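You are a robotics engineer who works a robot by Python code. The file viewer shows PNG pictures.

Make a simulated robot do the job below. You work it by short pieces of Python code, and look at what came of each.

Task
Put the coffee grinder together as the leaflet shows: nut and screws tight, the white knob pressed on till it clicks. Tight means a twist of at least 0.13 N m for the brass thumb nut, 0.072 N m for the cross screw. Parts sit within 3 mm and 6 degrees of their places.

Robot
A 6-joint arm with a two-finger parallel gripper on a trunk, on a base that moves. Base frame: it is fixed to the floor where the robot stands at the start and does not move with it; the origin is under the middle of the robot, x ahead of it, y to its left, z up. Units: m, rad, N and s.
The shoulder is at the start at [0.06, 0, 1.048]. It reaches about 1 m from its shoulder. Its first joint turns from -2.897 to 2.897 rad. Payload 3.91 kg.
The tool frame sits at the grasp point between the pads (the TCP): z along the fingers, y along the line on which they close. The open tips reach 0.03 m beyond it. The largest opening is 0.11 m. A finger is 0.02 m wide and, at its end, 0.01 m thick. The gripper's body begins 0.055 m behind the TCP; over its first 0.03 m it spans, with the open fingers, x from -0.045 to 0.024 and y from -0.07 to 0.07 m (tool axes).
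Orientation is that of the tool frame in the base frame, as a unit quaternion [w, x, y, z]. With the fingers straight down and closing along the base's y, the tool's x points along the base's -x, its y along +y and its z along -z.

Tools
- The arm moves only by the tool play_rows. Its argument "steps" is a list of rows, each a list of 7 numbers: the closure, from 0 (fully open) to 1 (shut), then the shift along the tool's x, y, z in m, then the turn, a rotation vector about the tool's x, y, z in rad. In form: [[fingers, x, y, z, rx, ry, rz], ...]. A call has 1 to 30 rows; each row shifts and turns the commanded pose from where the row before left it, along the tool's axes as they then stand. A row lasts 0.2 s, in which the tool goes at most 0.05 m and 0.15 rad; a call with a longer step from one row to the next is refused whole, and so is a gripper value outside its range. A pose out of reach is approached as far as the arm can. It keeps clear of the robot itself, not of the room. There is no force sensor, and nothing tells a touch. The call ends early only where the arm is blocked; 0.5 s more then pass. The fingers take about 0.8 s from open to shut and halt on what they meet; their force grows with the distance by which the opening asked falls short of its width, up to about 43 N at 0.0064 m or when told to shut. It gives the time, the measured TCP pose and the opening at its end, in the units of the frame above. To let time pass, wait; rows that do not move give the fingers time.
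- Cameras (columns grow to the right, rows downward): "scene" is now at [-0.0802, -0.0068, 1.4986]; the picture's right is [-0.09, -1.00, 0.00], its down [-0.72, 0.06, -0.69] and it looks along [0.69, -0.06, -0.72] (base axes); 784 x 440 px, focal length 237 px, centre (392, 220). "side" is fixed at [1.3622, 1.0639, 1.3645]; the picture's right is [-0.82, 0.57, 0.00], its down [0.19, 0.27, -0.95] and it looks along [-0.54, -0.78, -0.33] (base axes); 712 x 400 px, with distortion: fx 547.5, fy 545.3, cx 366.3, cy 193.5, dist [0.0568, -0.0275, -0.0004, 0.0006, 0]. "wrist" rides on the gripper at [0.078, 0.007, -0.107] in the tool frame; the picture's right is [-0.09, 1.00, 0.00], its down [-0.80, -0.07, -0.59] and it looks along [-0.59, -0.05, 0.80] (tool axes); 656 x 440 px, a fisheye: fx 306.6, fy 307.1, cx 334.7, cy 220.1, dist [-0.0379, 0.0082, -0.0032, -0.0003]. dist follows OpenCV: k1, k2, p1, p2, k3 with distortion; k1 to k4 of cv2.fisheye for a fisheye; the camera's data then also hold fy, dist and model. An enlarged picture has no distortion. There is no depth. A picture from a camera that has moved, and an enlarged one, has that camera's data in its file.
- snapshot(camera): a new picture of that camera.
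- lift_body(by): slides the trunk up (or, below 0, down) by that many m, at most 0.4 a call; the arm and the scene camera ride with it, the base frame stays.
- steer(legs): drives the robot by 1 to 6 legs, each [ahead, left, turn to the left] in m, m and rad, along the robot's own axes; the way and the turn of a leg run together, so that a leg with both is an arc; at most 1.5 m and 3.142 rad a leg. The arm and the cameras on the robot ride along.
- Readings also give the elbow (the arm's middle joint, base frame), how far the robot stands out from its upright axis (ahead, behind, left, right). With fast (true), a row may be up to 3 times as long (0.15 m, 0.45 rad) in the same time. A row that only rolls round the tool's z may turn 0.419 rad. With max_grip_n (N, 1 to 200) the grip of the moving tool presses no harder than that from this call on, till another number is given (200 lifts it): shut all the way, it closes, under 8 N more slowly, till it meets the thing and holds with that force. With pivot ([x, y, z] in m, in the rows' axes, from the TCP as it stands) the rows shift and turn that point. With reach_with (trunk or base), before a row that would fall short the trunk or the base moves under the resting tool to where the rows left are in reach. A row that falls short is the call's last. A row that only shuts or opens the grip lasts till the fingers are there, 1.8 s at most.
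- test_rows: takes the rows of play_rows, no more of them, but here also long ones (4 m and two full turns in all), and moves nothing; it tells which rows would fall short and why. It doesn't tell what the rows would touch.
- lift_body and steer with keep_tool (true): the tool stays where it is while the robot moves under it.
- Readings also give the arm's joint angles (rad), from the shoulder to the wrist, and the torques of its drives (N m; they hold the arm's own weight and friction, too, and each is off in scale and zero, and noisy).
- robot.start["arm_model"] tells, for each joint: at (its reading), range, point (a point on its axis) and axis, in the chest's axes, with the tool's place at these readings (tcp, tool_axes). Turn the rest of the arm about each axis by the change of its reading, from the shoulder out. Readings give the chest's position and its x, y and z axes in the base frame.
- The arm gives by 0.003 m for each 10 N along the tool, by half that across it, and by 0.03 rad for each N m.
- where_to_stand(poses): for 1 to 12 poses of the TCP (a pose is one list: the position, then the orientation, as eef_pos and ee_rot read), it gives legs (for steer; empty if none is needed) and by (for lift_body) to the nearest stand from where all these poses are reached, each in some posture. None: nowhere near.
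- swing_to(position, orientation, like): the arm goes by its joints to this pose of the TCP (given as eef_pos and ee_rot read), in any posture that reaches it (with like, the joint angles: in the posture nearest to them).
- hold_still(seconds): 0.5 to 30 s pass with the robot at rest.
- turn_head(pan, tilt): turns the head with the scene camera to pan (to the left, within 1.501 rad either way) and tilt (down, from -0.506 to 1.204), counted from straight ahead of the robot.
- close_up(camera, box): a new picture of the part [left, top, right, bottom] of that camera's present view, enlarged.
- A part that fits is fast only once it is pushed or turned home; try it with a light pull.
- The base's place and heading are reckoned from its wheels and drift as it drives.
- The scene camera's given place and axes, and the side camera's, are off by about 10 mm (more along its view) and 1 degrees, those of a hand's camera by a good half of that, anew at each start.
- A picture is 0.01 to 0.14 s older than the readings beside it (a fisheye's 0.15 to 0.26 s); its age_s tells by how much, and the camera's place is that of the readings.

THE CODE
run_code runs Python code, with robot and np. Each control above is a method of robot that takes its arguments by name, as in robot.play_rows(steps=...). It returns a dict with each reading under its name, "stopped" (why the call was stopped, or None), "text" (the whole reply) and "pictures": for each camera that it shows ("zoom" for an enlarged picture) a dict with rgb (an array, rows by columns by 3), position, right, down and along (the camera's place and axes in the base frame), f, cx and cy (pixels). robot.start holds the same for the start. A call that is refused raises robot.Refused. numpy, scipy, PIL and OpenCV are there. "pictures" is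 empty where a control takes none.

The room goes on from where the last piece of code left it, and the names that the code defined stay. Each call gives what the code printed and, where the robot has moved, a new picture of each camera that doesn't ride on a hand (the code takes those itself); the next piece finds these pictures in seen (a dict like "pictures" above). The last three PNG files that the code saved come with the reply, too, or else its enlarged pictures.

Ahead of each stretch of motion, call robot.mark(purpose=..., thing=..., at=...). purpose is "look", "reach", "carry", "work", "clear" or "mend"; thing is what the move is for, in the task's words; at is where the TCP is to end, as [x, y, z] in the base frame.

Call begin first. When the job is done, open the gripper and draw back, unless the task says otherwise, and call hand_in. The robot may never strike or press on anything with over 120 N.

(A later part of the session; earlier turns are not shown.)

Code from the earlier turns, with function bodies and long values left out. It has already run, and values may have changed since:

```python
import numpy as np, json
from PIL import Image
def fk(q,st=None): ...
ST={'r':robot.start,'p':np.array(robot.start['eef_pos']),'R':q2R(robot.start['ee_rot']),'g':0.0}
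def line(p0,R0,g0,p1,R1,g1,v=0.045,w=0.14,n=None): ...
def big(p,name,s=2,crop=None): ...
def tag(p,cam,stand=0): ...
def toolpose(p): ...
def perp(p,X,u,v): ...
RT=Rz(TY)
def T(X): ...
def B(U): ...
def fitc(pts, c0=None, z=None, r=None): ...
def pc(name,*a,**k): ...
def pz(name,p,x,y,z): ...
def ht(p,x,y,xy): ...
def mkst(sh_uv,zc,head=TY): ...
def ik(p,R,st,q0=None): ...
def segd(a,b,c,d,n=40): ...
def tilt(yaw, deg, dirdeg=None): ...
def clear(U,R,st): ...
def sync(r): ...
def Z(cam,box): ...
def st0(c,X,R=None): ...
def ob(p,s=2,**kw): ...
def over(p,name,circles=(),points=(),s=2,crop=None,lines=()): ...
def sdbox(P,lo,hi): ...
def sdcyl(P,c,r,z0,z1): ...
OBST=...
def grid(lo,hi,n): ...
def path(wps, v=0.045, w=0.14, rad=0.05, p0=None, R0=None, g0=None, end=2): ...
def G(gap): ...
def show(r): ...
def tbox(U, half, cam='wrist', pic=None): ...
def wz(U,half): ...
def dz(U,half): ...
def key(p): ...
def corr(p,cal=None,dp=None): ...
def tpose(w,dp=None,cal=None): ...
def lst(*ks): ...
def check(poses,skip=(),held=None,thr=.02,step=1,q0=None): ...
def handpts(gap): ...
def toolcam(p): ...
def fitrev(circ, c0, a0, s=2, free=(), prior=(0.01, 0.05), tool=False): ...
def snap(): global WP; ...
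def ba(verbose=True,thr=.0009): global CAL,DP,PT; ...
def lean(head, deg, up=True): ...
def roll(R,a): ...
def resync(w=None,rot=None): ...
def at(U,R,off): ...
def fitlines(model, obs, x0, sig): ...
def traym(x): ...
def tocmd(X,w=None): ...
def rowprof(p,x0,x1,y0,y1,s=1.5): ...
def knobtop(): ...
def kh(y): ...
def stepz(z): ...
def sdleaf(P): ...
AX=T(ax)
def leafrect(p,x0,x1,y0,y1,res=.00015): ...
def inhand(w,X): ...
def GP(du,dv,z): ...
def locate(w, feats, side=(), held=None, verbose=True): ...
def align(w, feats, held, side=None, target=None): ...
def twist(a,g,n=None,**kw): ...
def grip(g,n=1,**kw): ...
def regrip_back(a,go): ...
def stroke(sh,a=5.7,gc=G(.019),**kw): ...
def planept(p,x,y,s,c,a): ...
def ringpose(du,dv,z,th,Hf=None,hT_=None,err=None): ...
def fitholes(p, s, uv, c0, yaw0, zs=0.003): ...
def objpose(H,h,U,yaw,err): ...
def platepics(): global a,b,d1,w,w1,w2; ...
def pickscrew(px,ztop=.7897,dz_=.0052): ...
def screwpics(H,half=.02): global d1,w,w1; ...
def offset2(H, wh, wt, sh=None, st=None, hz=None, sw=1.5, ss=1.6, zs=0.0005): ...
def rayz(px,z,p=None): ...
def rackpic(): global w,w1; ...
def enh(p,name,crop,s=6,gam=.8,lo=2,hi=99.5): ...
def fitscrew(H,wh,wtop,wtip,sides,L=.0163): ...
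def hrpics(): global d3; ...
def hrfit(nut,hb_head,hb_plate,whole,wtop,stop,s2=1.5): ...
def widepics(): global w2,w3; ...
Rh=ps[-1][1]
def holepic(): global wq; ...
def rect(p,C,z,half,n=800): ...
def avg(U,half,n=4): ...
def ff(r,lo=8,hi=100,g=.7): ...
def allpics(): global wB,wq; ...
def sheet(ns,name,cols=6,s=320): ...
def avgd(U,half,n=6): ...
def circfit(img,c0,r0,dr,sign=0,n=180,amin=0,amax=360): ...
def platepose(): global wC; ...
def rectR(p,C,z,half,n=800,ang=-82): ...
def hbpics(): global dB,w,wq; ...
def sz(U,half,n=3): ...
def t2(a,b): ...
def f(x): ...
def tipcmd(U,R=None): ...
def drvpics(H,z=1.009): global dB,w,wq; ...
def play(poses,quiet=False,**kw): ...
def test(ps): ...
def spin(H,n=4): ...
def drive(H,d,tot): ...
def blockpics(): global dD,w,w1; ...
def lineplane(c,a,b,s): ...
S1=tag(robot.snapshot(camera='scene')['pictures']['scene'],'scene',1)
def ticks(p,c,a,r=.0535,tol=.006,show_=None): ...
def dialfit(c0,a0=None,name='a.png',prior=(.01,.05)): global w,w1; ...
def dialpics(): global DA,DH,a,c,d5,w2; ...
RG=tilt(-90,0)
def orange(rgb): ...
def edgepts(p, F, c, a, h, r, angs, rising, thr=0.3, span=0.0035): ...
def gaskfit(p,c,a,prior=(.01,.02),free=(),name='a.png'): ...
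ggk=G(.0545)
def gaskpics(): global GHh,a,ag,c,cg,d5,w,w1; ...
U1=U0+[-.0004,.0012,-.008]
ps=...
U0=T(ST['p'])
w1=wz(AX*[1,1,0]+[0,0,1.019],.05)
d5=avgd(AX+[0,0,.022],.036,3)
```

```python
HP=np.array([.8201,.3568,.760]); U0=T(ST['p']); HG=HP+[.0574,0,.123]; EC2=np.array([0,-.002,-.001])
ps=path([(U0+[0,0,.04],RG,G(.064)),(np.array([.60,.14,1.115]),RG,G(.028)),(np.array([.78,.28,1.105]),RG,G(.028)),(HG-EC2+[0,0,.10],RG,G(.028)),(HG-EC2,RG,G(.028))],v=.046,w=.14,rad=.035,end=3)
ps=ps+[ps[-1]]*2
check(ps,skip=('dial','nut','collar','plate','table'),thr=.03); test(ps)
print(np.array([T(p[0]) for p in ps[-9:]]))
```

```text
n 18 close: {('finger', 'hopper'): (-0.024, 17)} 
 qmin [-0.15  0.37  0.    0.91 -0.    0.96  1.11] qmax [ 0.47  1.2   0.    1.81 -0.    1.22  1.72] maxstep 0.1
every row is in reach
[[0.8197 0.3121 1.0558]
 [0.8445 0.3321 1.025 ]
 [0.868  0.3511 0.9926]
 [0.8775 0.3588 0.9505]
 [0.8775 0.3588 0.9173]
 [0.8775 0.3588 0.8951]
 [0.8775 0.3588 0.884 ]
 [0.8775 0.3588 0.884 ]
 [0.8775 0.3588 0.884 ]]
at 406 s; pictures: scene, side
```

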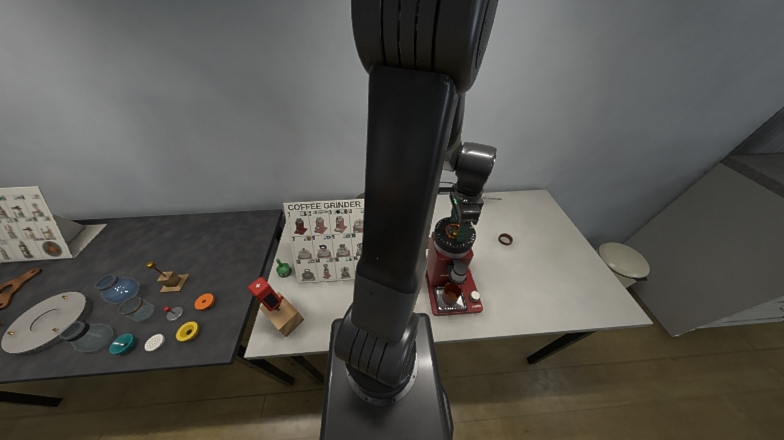

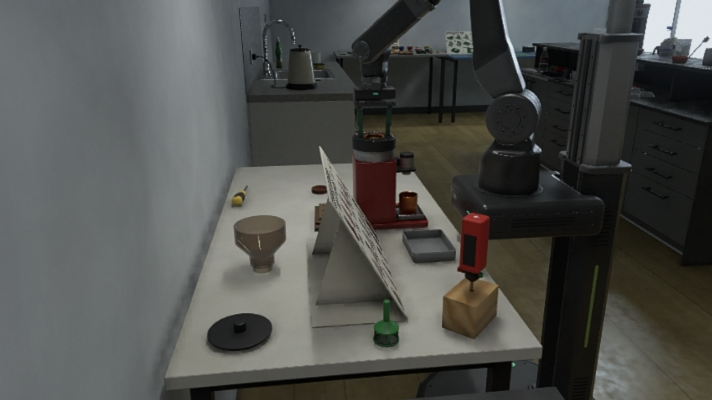

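```python
robot.mark(purpose='reach',thing='hopper',at=B(HG).tolist())
r=play(ps)
w=snap(); w1=wz(HP+[0,0,.09],.085); q=dict(w1); q['rgb']=ff(w1['rgb'],0,200,.8)
over(q,'a.png',circles=[(B(HP+[0,0,.118]),.0591),(B(HP),.0228)],s=1.5)
h2=avgd(HP+[.02,0,.08],.07,3); Image.fromarray(ff(h2['rgb'],0,200,.8)).resize((1780,1000),Image.BICUBIC).save('b.png')
```

```text
t 410.7 U [0.8773 0.3561 0.8813] gap 0.028 stop None err [-0.2 -2.7 -2.7] rot [ 0.     0.    -0.001] chest z 1.1149
  q [-0.148, 1.197, 0.0, 0.92, 0.0, 1.023, 1.721] tau [0.11, -40.93, -0.27, -7.49, -0.95, -0.1, -0.01]
tcp est [0.8777 0.3565 0.881 ] read-cam [-0.9 -0.7  0.7] est-cmd [ 0.2 -2.3 -3. ] rot [ 0.0009 -0.0007 -0.0032]
at 411 s; pictures: scene, side, a.png, b.png
```

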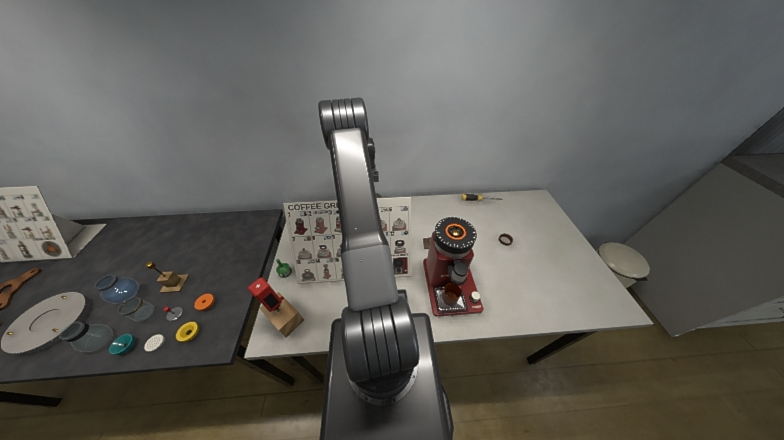

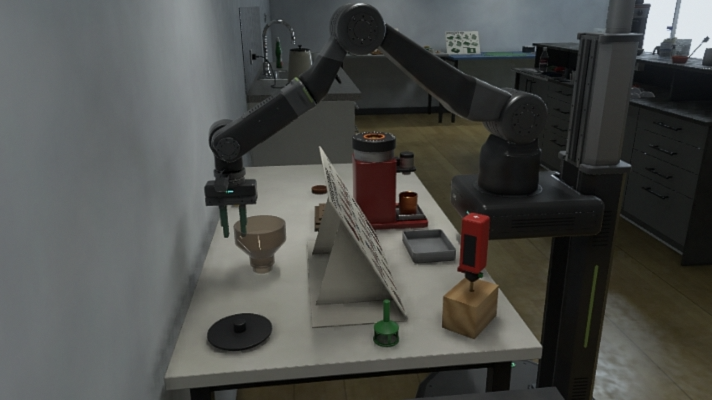

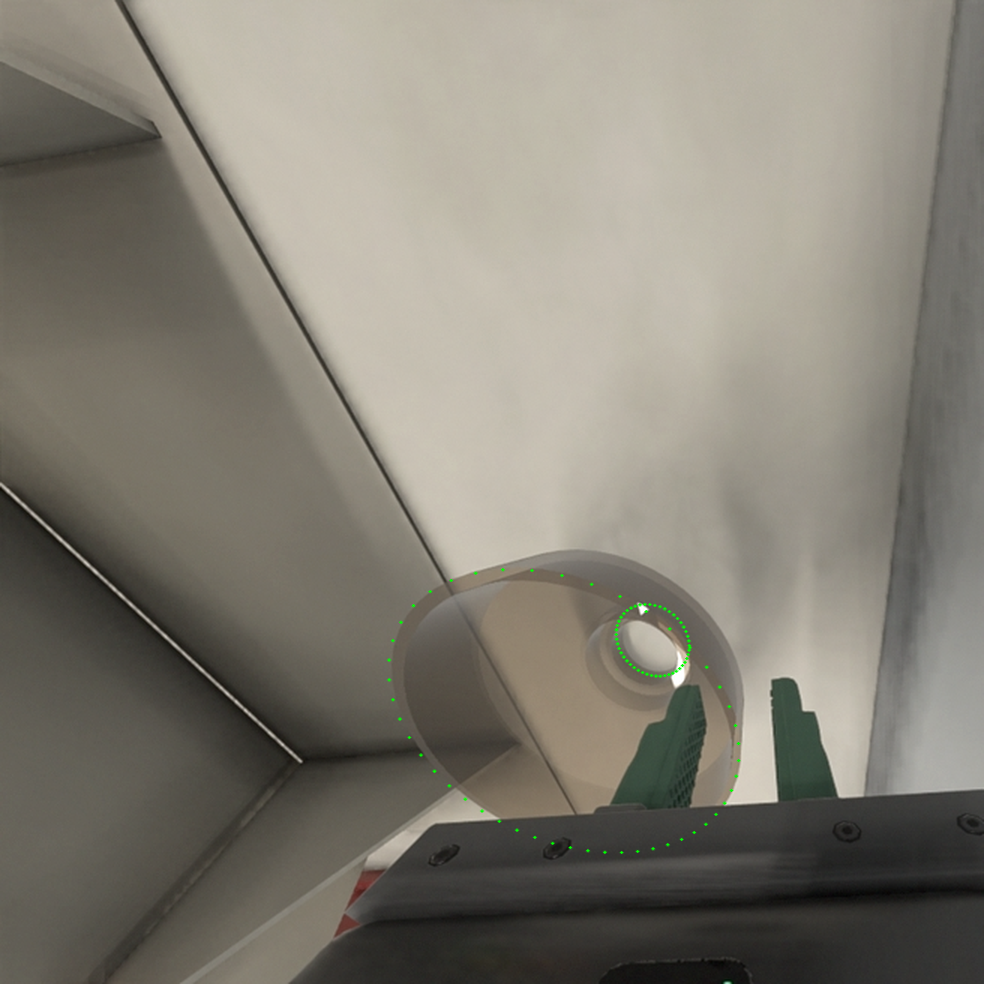

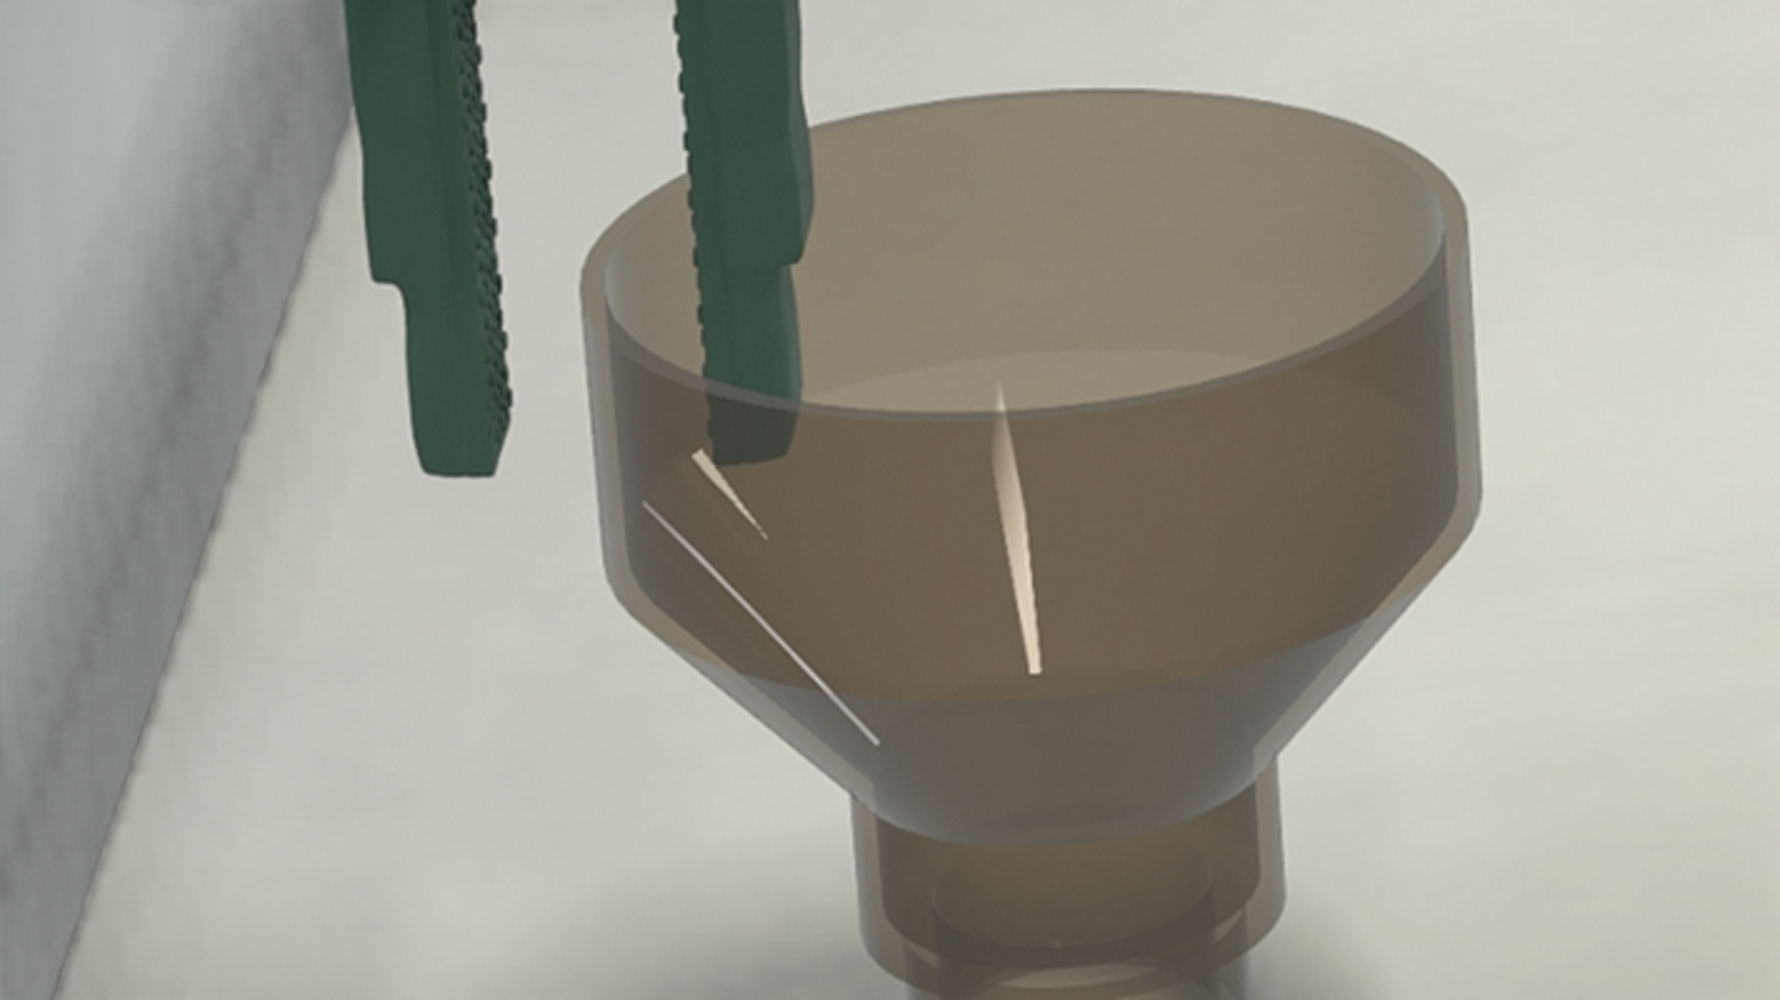

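```python
U0=T(ST['p'])+[-.0004,0,0]; ghp=G(.0005)
r=play([(B(U0),RG,G(.008)),(B(U0),RG,ghp),(B(U0),RG,ghp)])
w=snap(); w1=wz(HP+[0,0,.09],.06); q=dict(w1); q['rgb']=ff(w1['rgb'],0,200,.8)
over(q,'a.png',circles=[(B(HP+[0,0,.118]),.0591),(B(HP),.0228)],s=1.5)
h2=avgd(HP+[0,0,.06],.08,3); q=dict(h2); q['rgb']=ff(h2['rgb'],0,200,.8); over(q,'b.png',circles=[(B(HP+[0,0,.118]),.0591),(B(HP),.0228)],s=2.5)
```

```text
t 411.9 U [0.8768 0.356  0.8812] gap 0.0036 stop None err [-0.3 -2.8 -2.8] rot [ 0.001  0.002 -0.001] chest z 1.1149
  q [-0.148, 1.196, 0.0, 0.922, 0.0, 1.023, 1.721] tau [-0.28, -41.88, -0.4, -7.53, -1.04, -0.08, 0.05]
tcp est [0.8772 0.3563 0.8808] read-cam [-0.9 -0.7  0.7] est-cmd [ 0.1 -2.5 -3.2] rot [ 0.0002  0.0003 -0.0031]
at 412 s; pictures: scene, side, a.png, b.png
```

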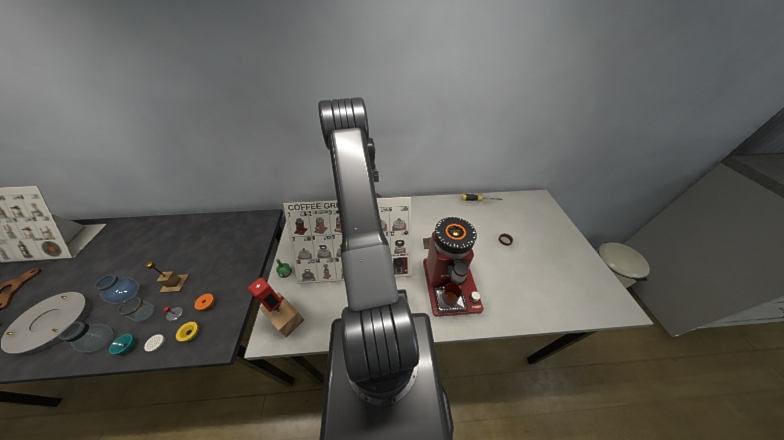

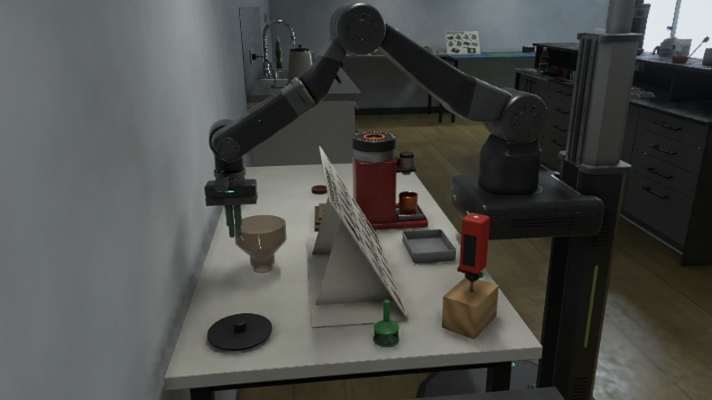

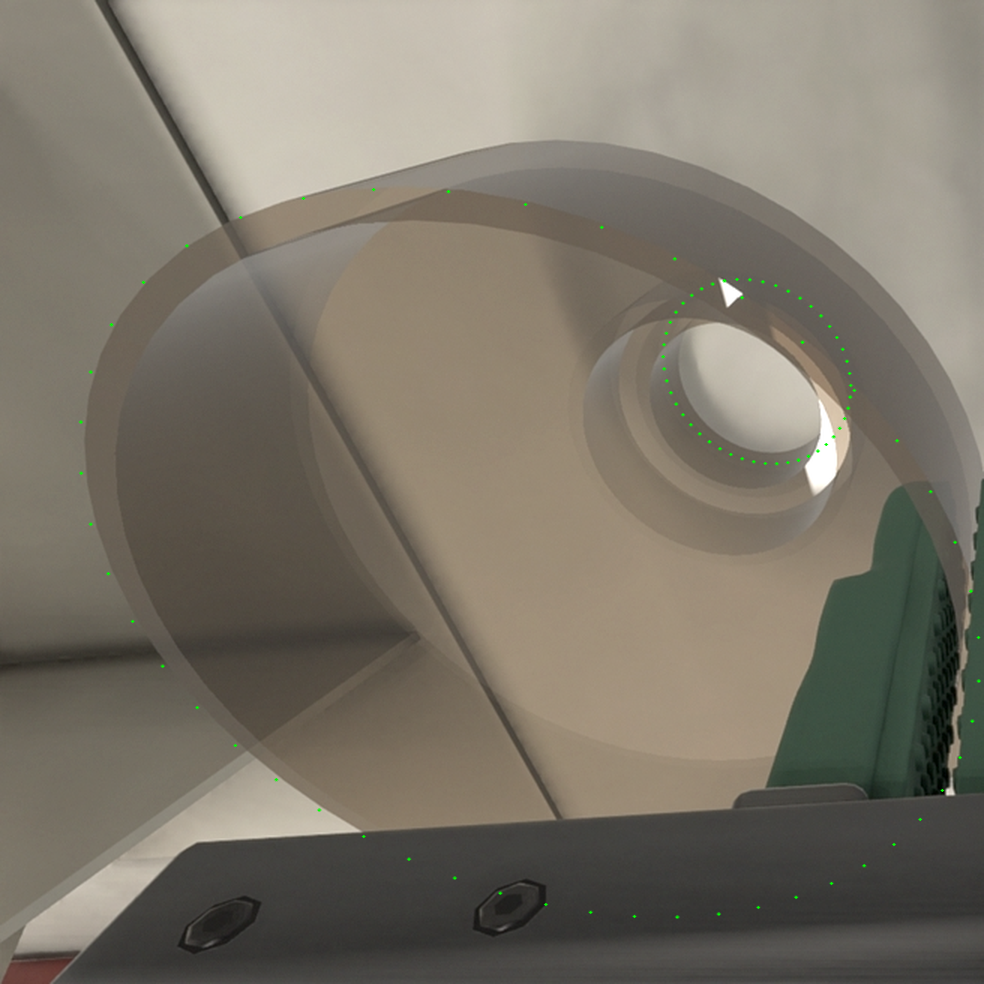

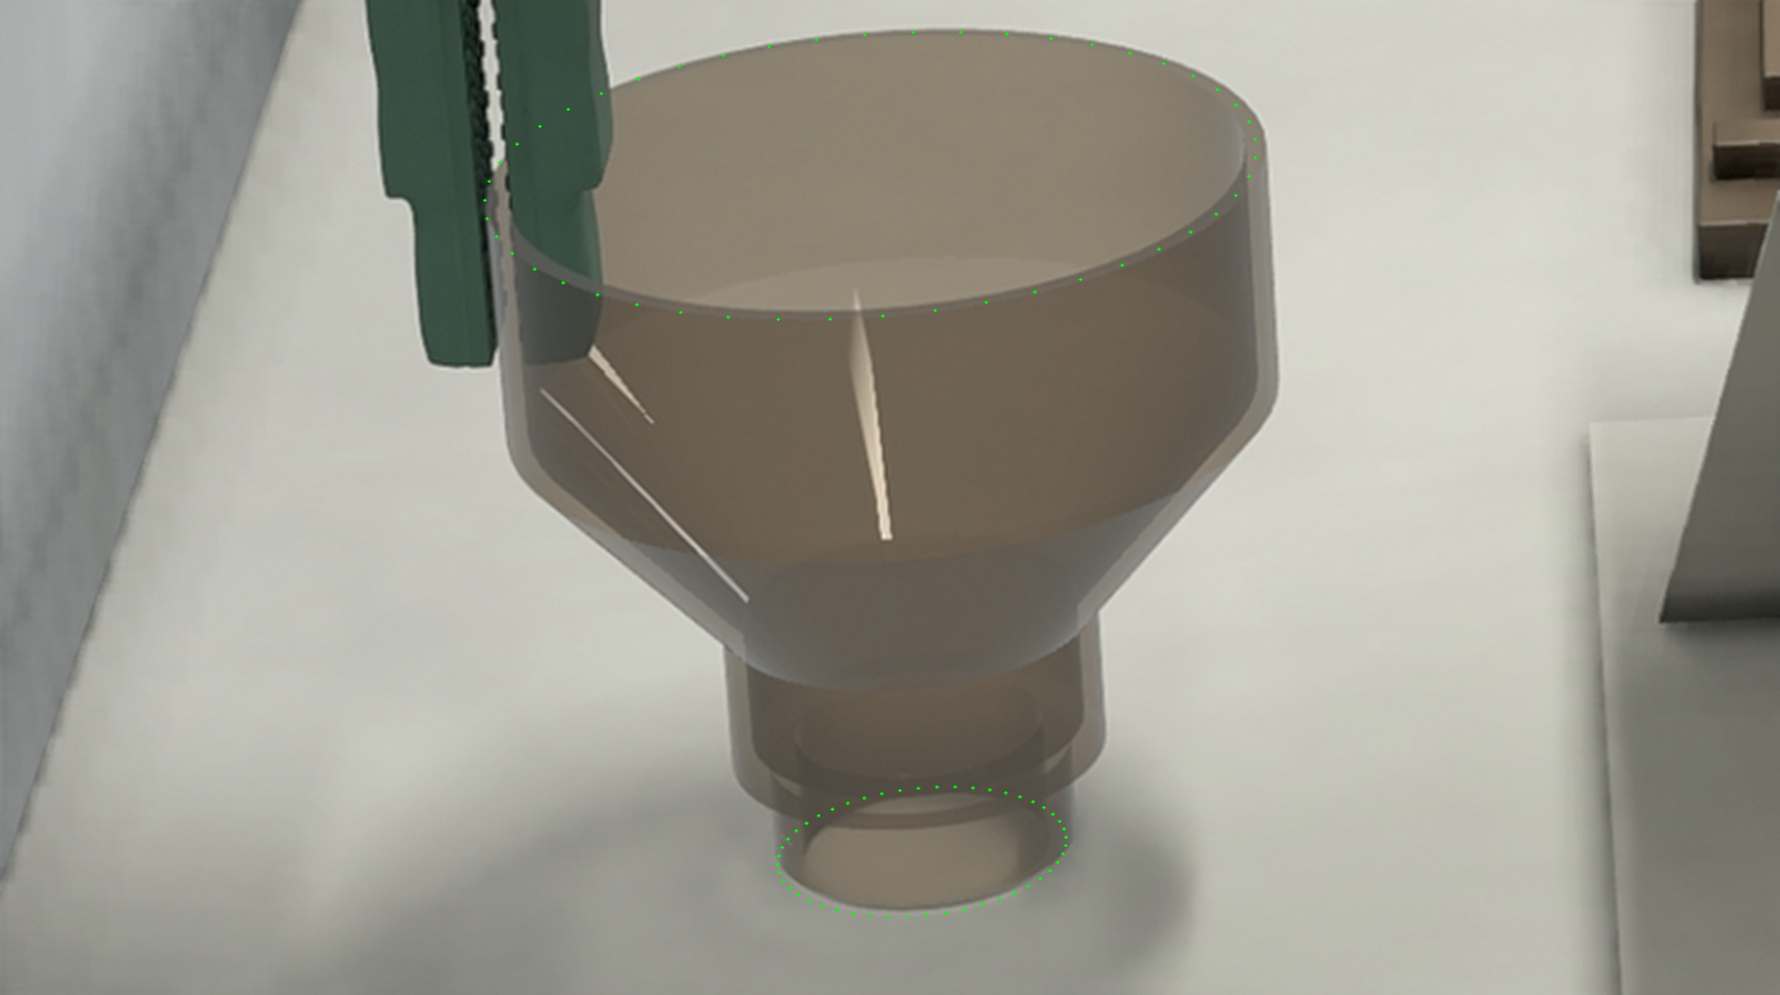

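```python
HH=inhand(w,B(HP))[0]; print(HH*1000); U0=T(ST['p'])
GC=np.array([.5143,.0915,1.019])   # gasket top centre
tgt=T(B(GC+[0,0,.010])-RG@HH)-np.array([-.0005,-.002,-.001]); print(tgt)
ps=path([(U0+[0,0,.15],RG,ghp),(np.array([.83,.27,1.185]),RG,ghp),(np.array([.62,.11,1.195]),RG,ghp),(tgt+[0,0,.03],RG,ghp),(tgt,RG,ghp)],v=.042,w=.14,rad=.04,end=3)
ps=[(B(U0+[0,0,.008]),RG,ghp)]+ps+[ps[-1]]*2
check(ps,skip=('dial','nut','collar','plate','table','hopper'),thr=.03,held=.004); test(ps)
an=np.linspace(0,2*np.pi,24,endpoint=False)
HM=np.vstack([np.stack([r_*np.cos(an),r_*np.sin(an),-h_+0*an],1) for h_,r_ in ((0,.023),(.017,.029),(.04,.029),(.058,.044),(.075,.059),(.118,.059))])
for o in ('leaflet','stand','wall'): print(o,[round(float(OBST[o](((HM+HH)@p[1].T+p[0])@RT).min()),3) for p in ps])
print(np.array([T(p[0]) for p in ps[-8:]]))
```

```text
[  0.288  -57.1031 120.8658]
[0.5719 0.0932 1.1509]
n 22 close: {} 
 qmin [-0.15  0.34  0.    0.89 -0.    1.03  1.16] qmax [0.41 1.18 0.   1.59 0.   1.48 1.72] maxstep 0.1
every row is in reach
leaflet [0.146, 0.139, 0.119, 0.101, 0.09, 0.084, 0.076, 0.082, 0.087, 0.078, 0.058, 0.042, 0.042, 0.048, 0.074, 0.107, 0.139, 0.156, 0.157, 0.153, 0.153, 0.153]
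stand [0.088, 0.092, 0.101, 0.111, 0.119, 0.122, 0.12, 0.122, 0.131, 0.121, 0.107, 0.107, 0.111, 0.12, 0.132, 0.146, 0.155, 0.156, 0.15, 0.146, 0.146, 0.146]
wall [0.105, 0.105, 0.105, 0.105, 0.107, 0.113, 0.123, 0.133, 0.143, 0.162, 0.191, 0.221, 0.252, 0.283, 0.314, 0.345, 0.378, 0.402, 0.41, 0.41, 0.41, 0.41]
[[0.6686 0.147  1.1927]
 [0.6375 0.1241 1.1935]
 [0.604  0.1056 1.1891]
 [0.5803 0.0961 1.176 ]
 [0.5719 0.0932 1.1605]
 [0.5719 0.0932 1.1509]
 [0.5719 0.0932 1.1509]
 [0.5719 0.0932 1.1509]]
at 412 s; pictures: scene, side
```

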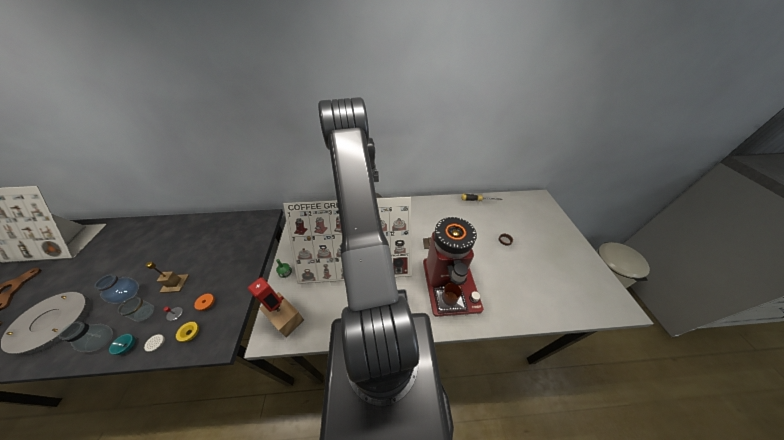

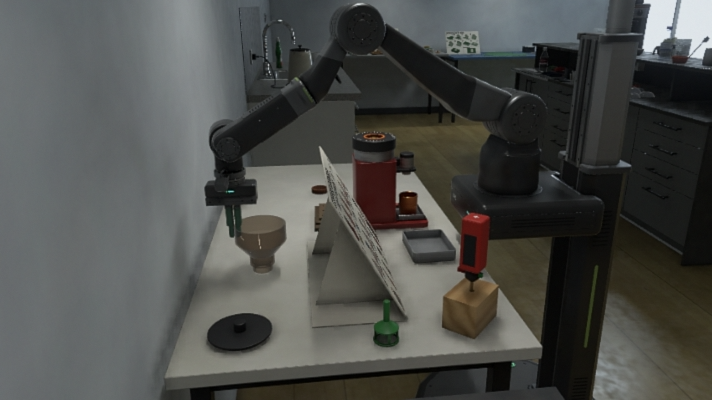

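```python
robot.mark(purpose='carry',thing='hopper',at=B(tgt-[0,0,.027]).tolist())
r=play(ps)
def hoppics():
    global w,w1,d5,S1,s5,hc,Rh
    w=snap(); tt,RR=tpose(w); hc=tt+RR@HH; Rh=RR@np.diag([1,-1,-1.]); ah=Rh[:,2]; print('foot pred',T(hc))
    w1=avg(GC,.045,2); q=dict(w1); q['rgb']=ff(w1['rgb'],0,150,.6); over(q,'a.png',circles=[(hc,.019,Rh),(B(GC),.0245)],s=1.6)
    d5=avgd(AX+[0,0,.035],.04,4); q=dict(d5); q['rgb']=ff(d5['rgb'],0,160,.6); over(q,'b.png',circles=[(hc,.0228,Rh)],s=2.5)
    S1=tag(robot.snapshot(camera='scene')['pictures']['scene'],'scene',1); s5=sz(GC+[0,0,.02],.05,4); q=dict(s5); q['rgb']=ff(s5['rgb'],0,160,.6); over(q,'c.png',s=2)
hoppics()
```

```text
t 417.3 U [0.5694 0.0894 1.1498] gap 0.0036 stop None err [-2.5 -3.8 -1.1] rot [ 0.     0.    -0.001] chest z 1.1154
  q [0.419, 0.365, 0.0, 1.583, 0.0, 1.194, 1.154] tau [-0.51, -20.94, -0.39, -8.83, -1.2, -0.01, 0.02]
tcp est [0.5703 0.0889 1.1495] read-cam [-1.7  1.   0.7] est-cmd [-1.6 -4.3 -1.4] rot [-0.0005  0.0002 -0.0037]
foot pred [0.5132 0.0894 1.0286]
at 417 s; pictures: scene, side, a.png, b.png, c.png
```

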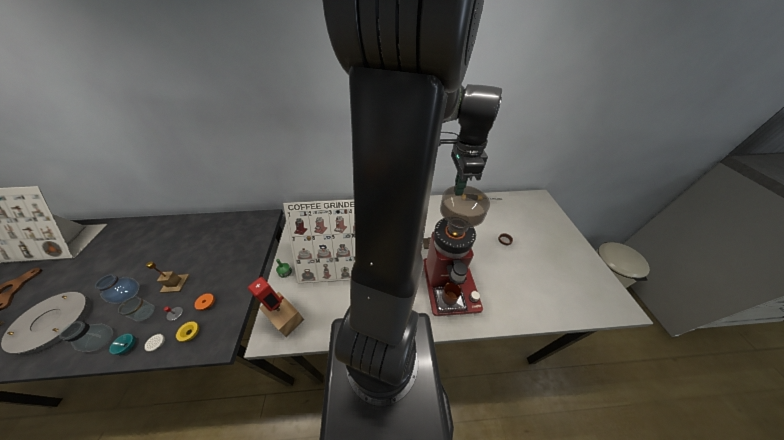

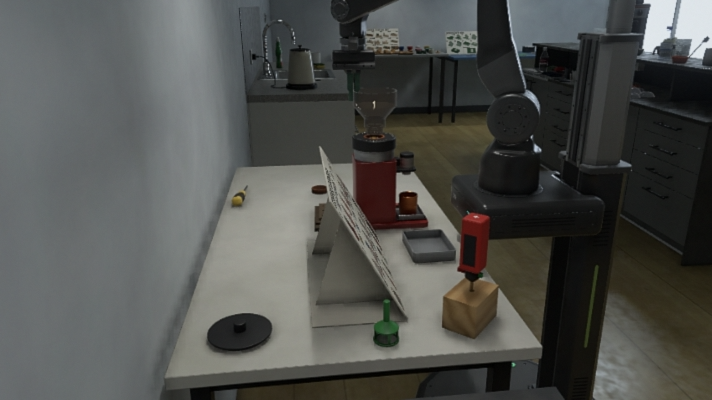

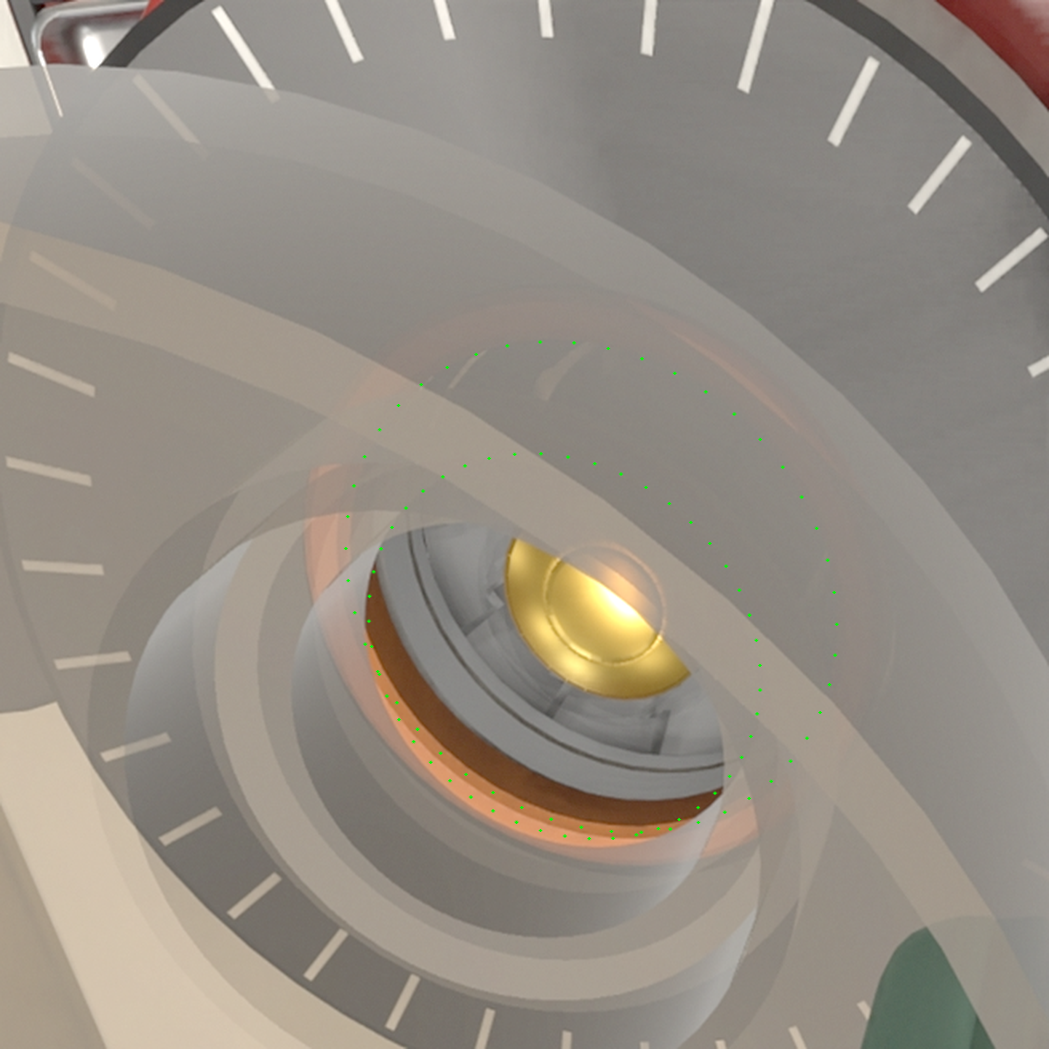

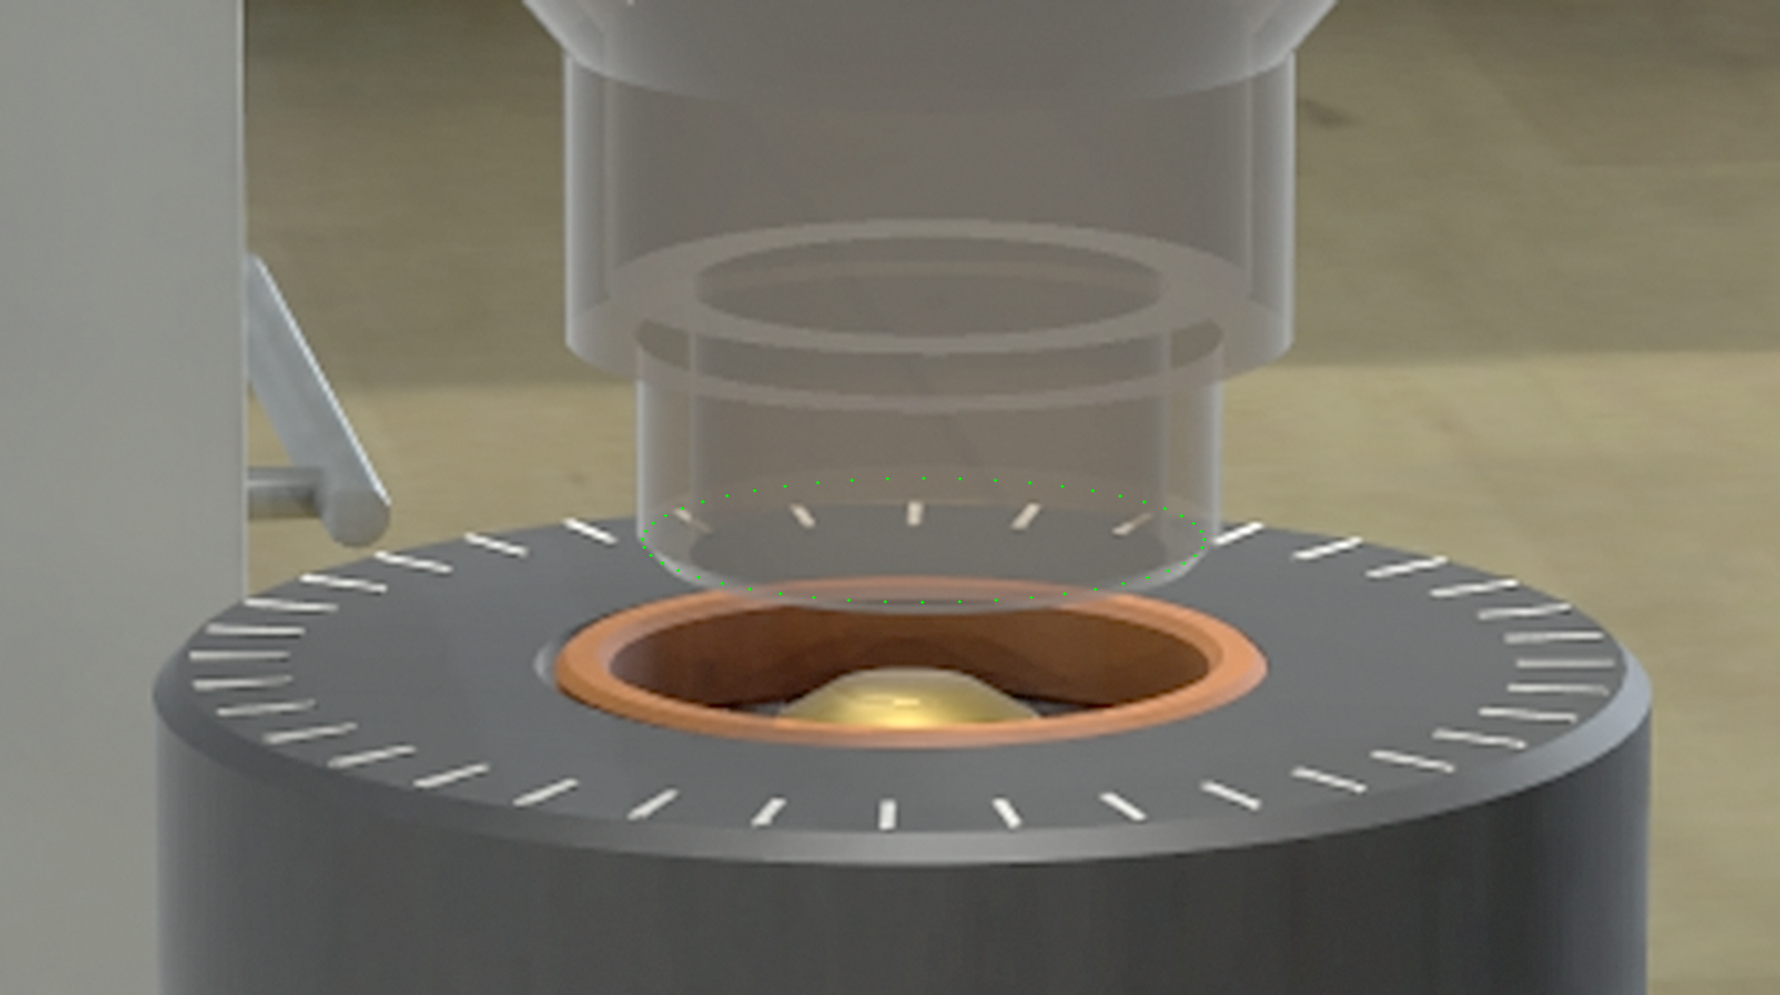

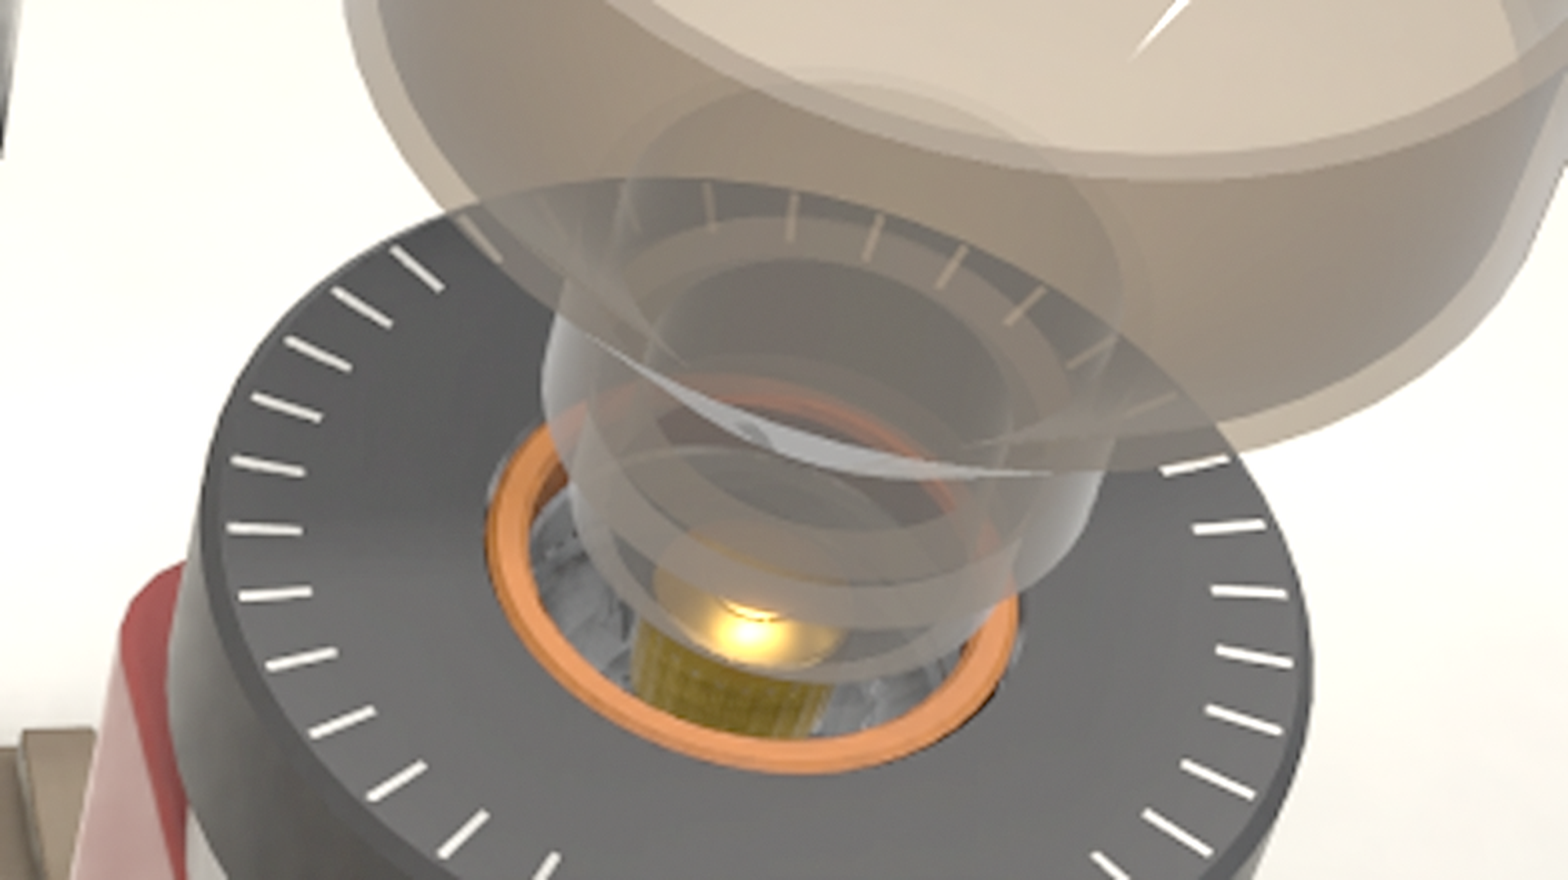

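```python
gs=[[d5,0,.0288,[(556,664),(575,697),(650,722),(780,741),(910,747),(1050,741),(1180,720),(1250,692),(1267,668)],2.5],
    [d5,0,.0243,[(611,662),(640,636),(720,612),(1100,614),(1180,638),(1209,664)],2.5],
    [s5,0,.0288,[(487,540),(497,592),(524,641),(600,714),(700,760),(800,774),(900,759),(980,710),(1013,650)],2]]
cgk,agk,_=fitrev(gs,B(GC-[0,0,.001]),[0,0,1],prior=(.01,.002),free=[(0,'r'),(1,'r'),(2,'r')])
fs=[[d5,0,.0236,[(639,535),(655,563),(700,585),(800,605),(930,612),(1060,605),(1160,586),(1208,562),(1221,540)],2.5],
    [d5,.016,.0295,[(566,338),(585,362),(620,377),(1240,379),(1275,364),(1292,343)],2.5],
    [s5,0,.0236,[(573,505),(585,548),(612,588),(680,643),(750,671),(830,682),(900,671),(950,648)],2],
    [s5,.016,.0295,[(542,392),(548,428),(563,465),(1025,588),(1060,563),(1085,527)],2]]
cft,aft,_=fitrev(fs,hc,[0,0,1],prior=(.01,.004),free=[(0,'r'),(1,'h'),(2,'r'),(3,'h')])
print('foot-gasket',T(cft-cgk)*1000)
q=dict(s5); q['rgb']=ff(s5['rgb'],0,160,.6); over(q,'c.png',circles=[(cft,.0236),(cgk,.0288)],s=2)
```

```text
c [0.5145 0.0917 1.0187] +- [0.09 0.11 0.08] axis [-0.0004 -0.0001  1.    ] h,r [[0.0, 0.0289], [0.0, 0.0243], [0.0, 0.029]] rms px 0.40
c [0.5128 0.0902 1.0284] +- [0.09 0.12 0.09] axis [-0.0019  0.001   1.    ] h,r [[0.0, 0.0237], [0.0171, 0.0295], [0.0, 0.0228], [0.0174, 0.0295]] rms px 0.75
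foot-gasket [-1.6747 -1.47    9.6875]
at 417 s; pictures: c.png
```

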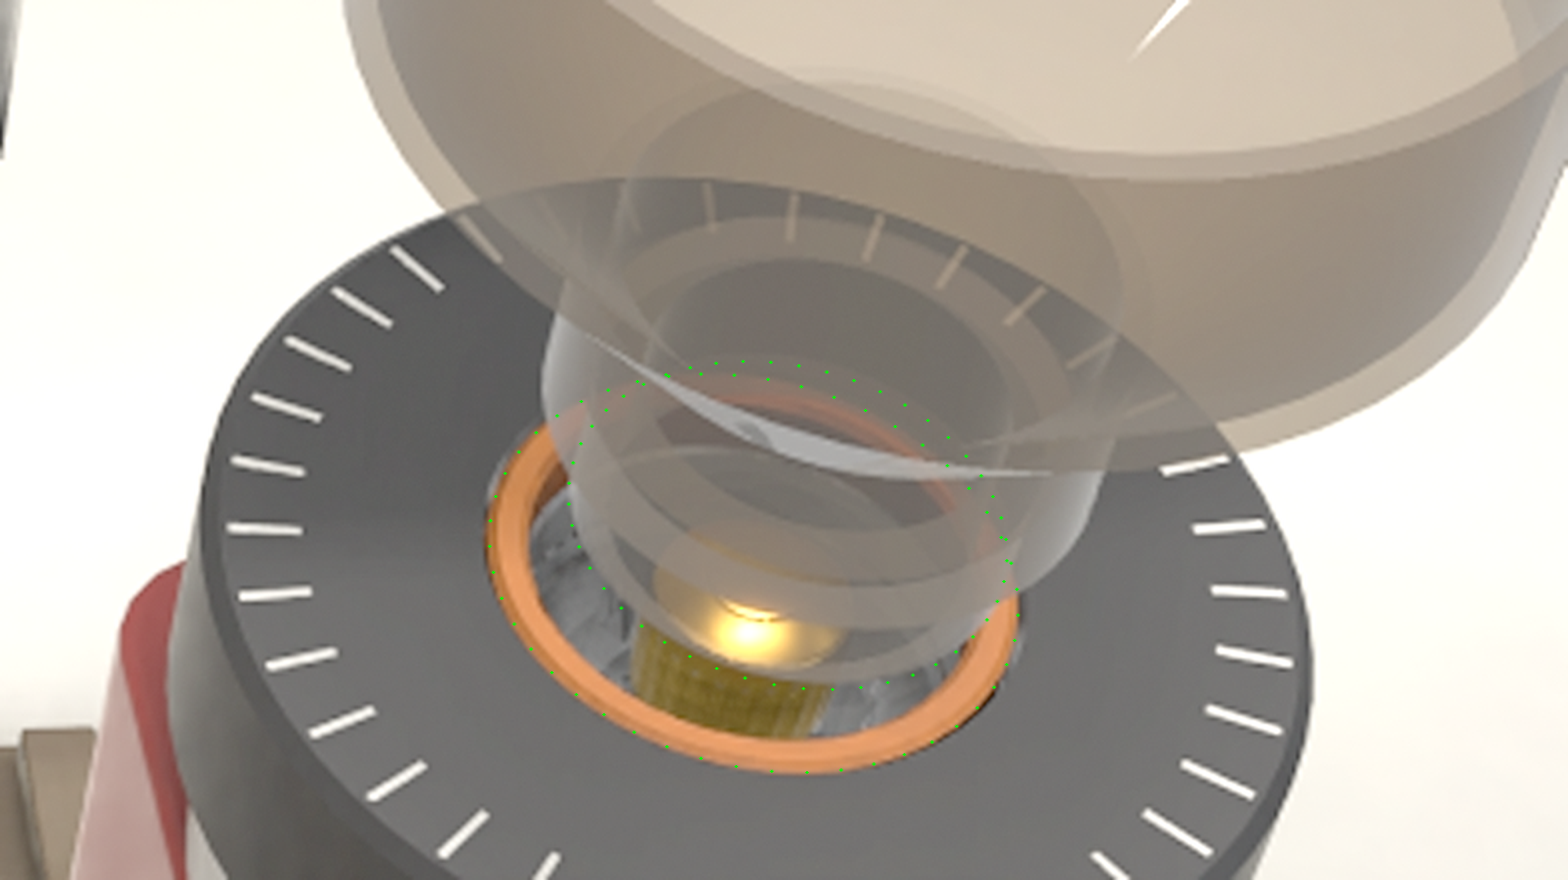

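```python
U0=T(ST['p']); U1=U0+[.0011,.0005,-.0085]
ps=[(B(U0+(U1-U0)*np.array([min(1,f*2),min(1,f*2),f])),RG,ghp) for f in (.35,.7,1,1,1)]
r=play(ps); hoppics()
q=dict(s5); q['rgb']=ff(s5['rgb'],0,160,.6); over(q,'c.png',circles=[(cgk+[0,0,.0172+.0012],.0295),(cgk,.0288)],s=2)
```

```text
t 418.4 U [0.5723 0.0894 1.1406] gap 0.0036 stop None err [-0.7 -4.3 -1.8] rot [ 0.     0.    -0.001] chest z 1.1154
  q [0.415, 0.377, 0.0, 1.593, 0.0, 1.169, 1.157] tau [-0.19, -20.97, -0.33, -8.98, -1.12, 0.04, 0.02]
tcp est [0.5719 0.0906 1.1407] read-cam [ 0.6 -2.3 -0.2] est-cmd [-1.1 -3.1 -1.7] rot [ 0.0003 -0.0002 -0.0031]
foot pred [0.5149 0.0911 1.0198]
at 418 s; pictures: scene, side, a.png, b.png, c.png
```

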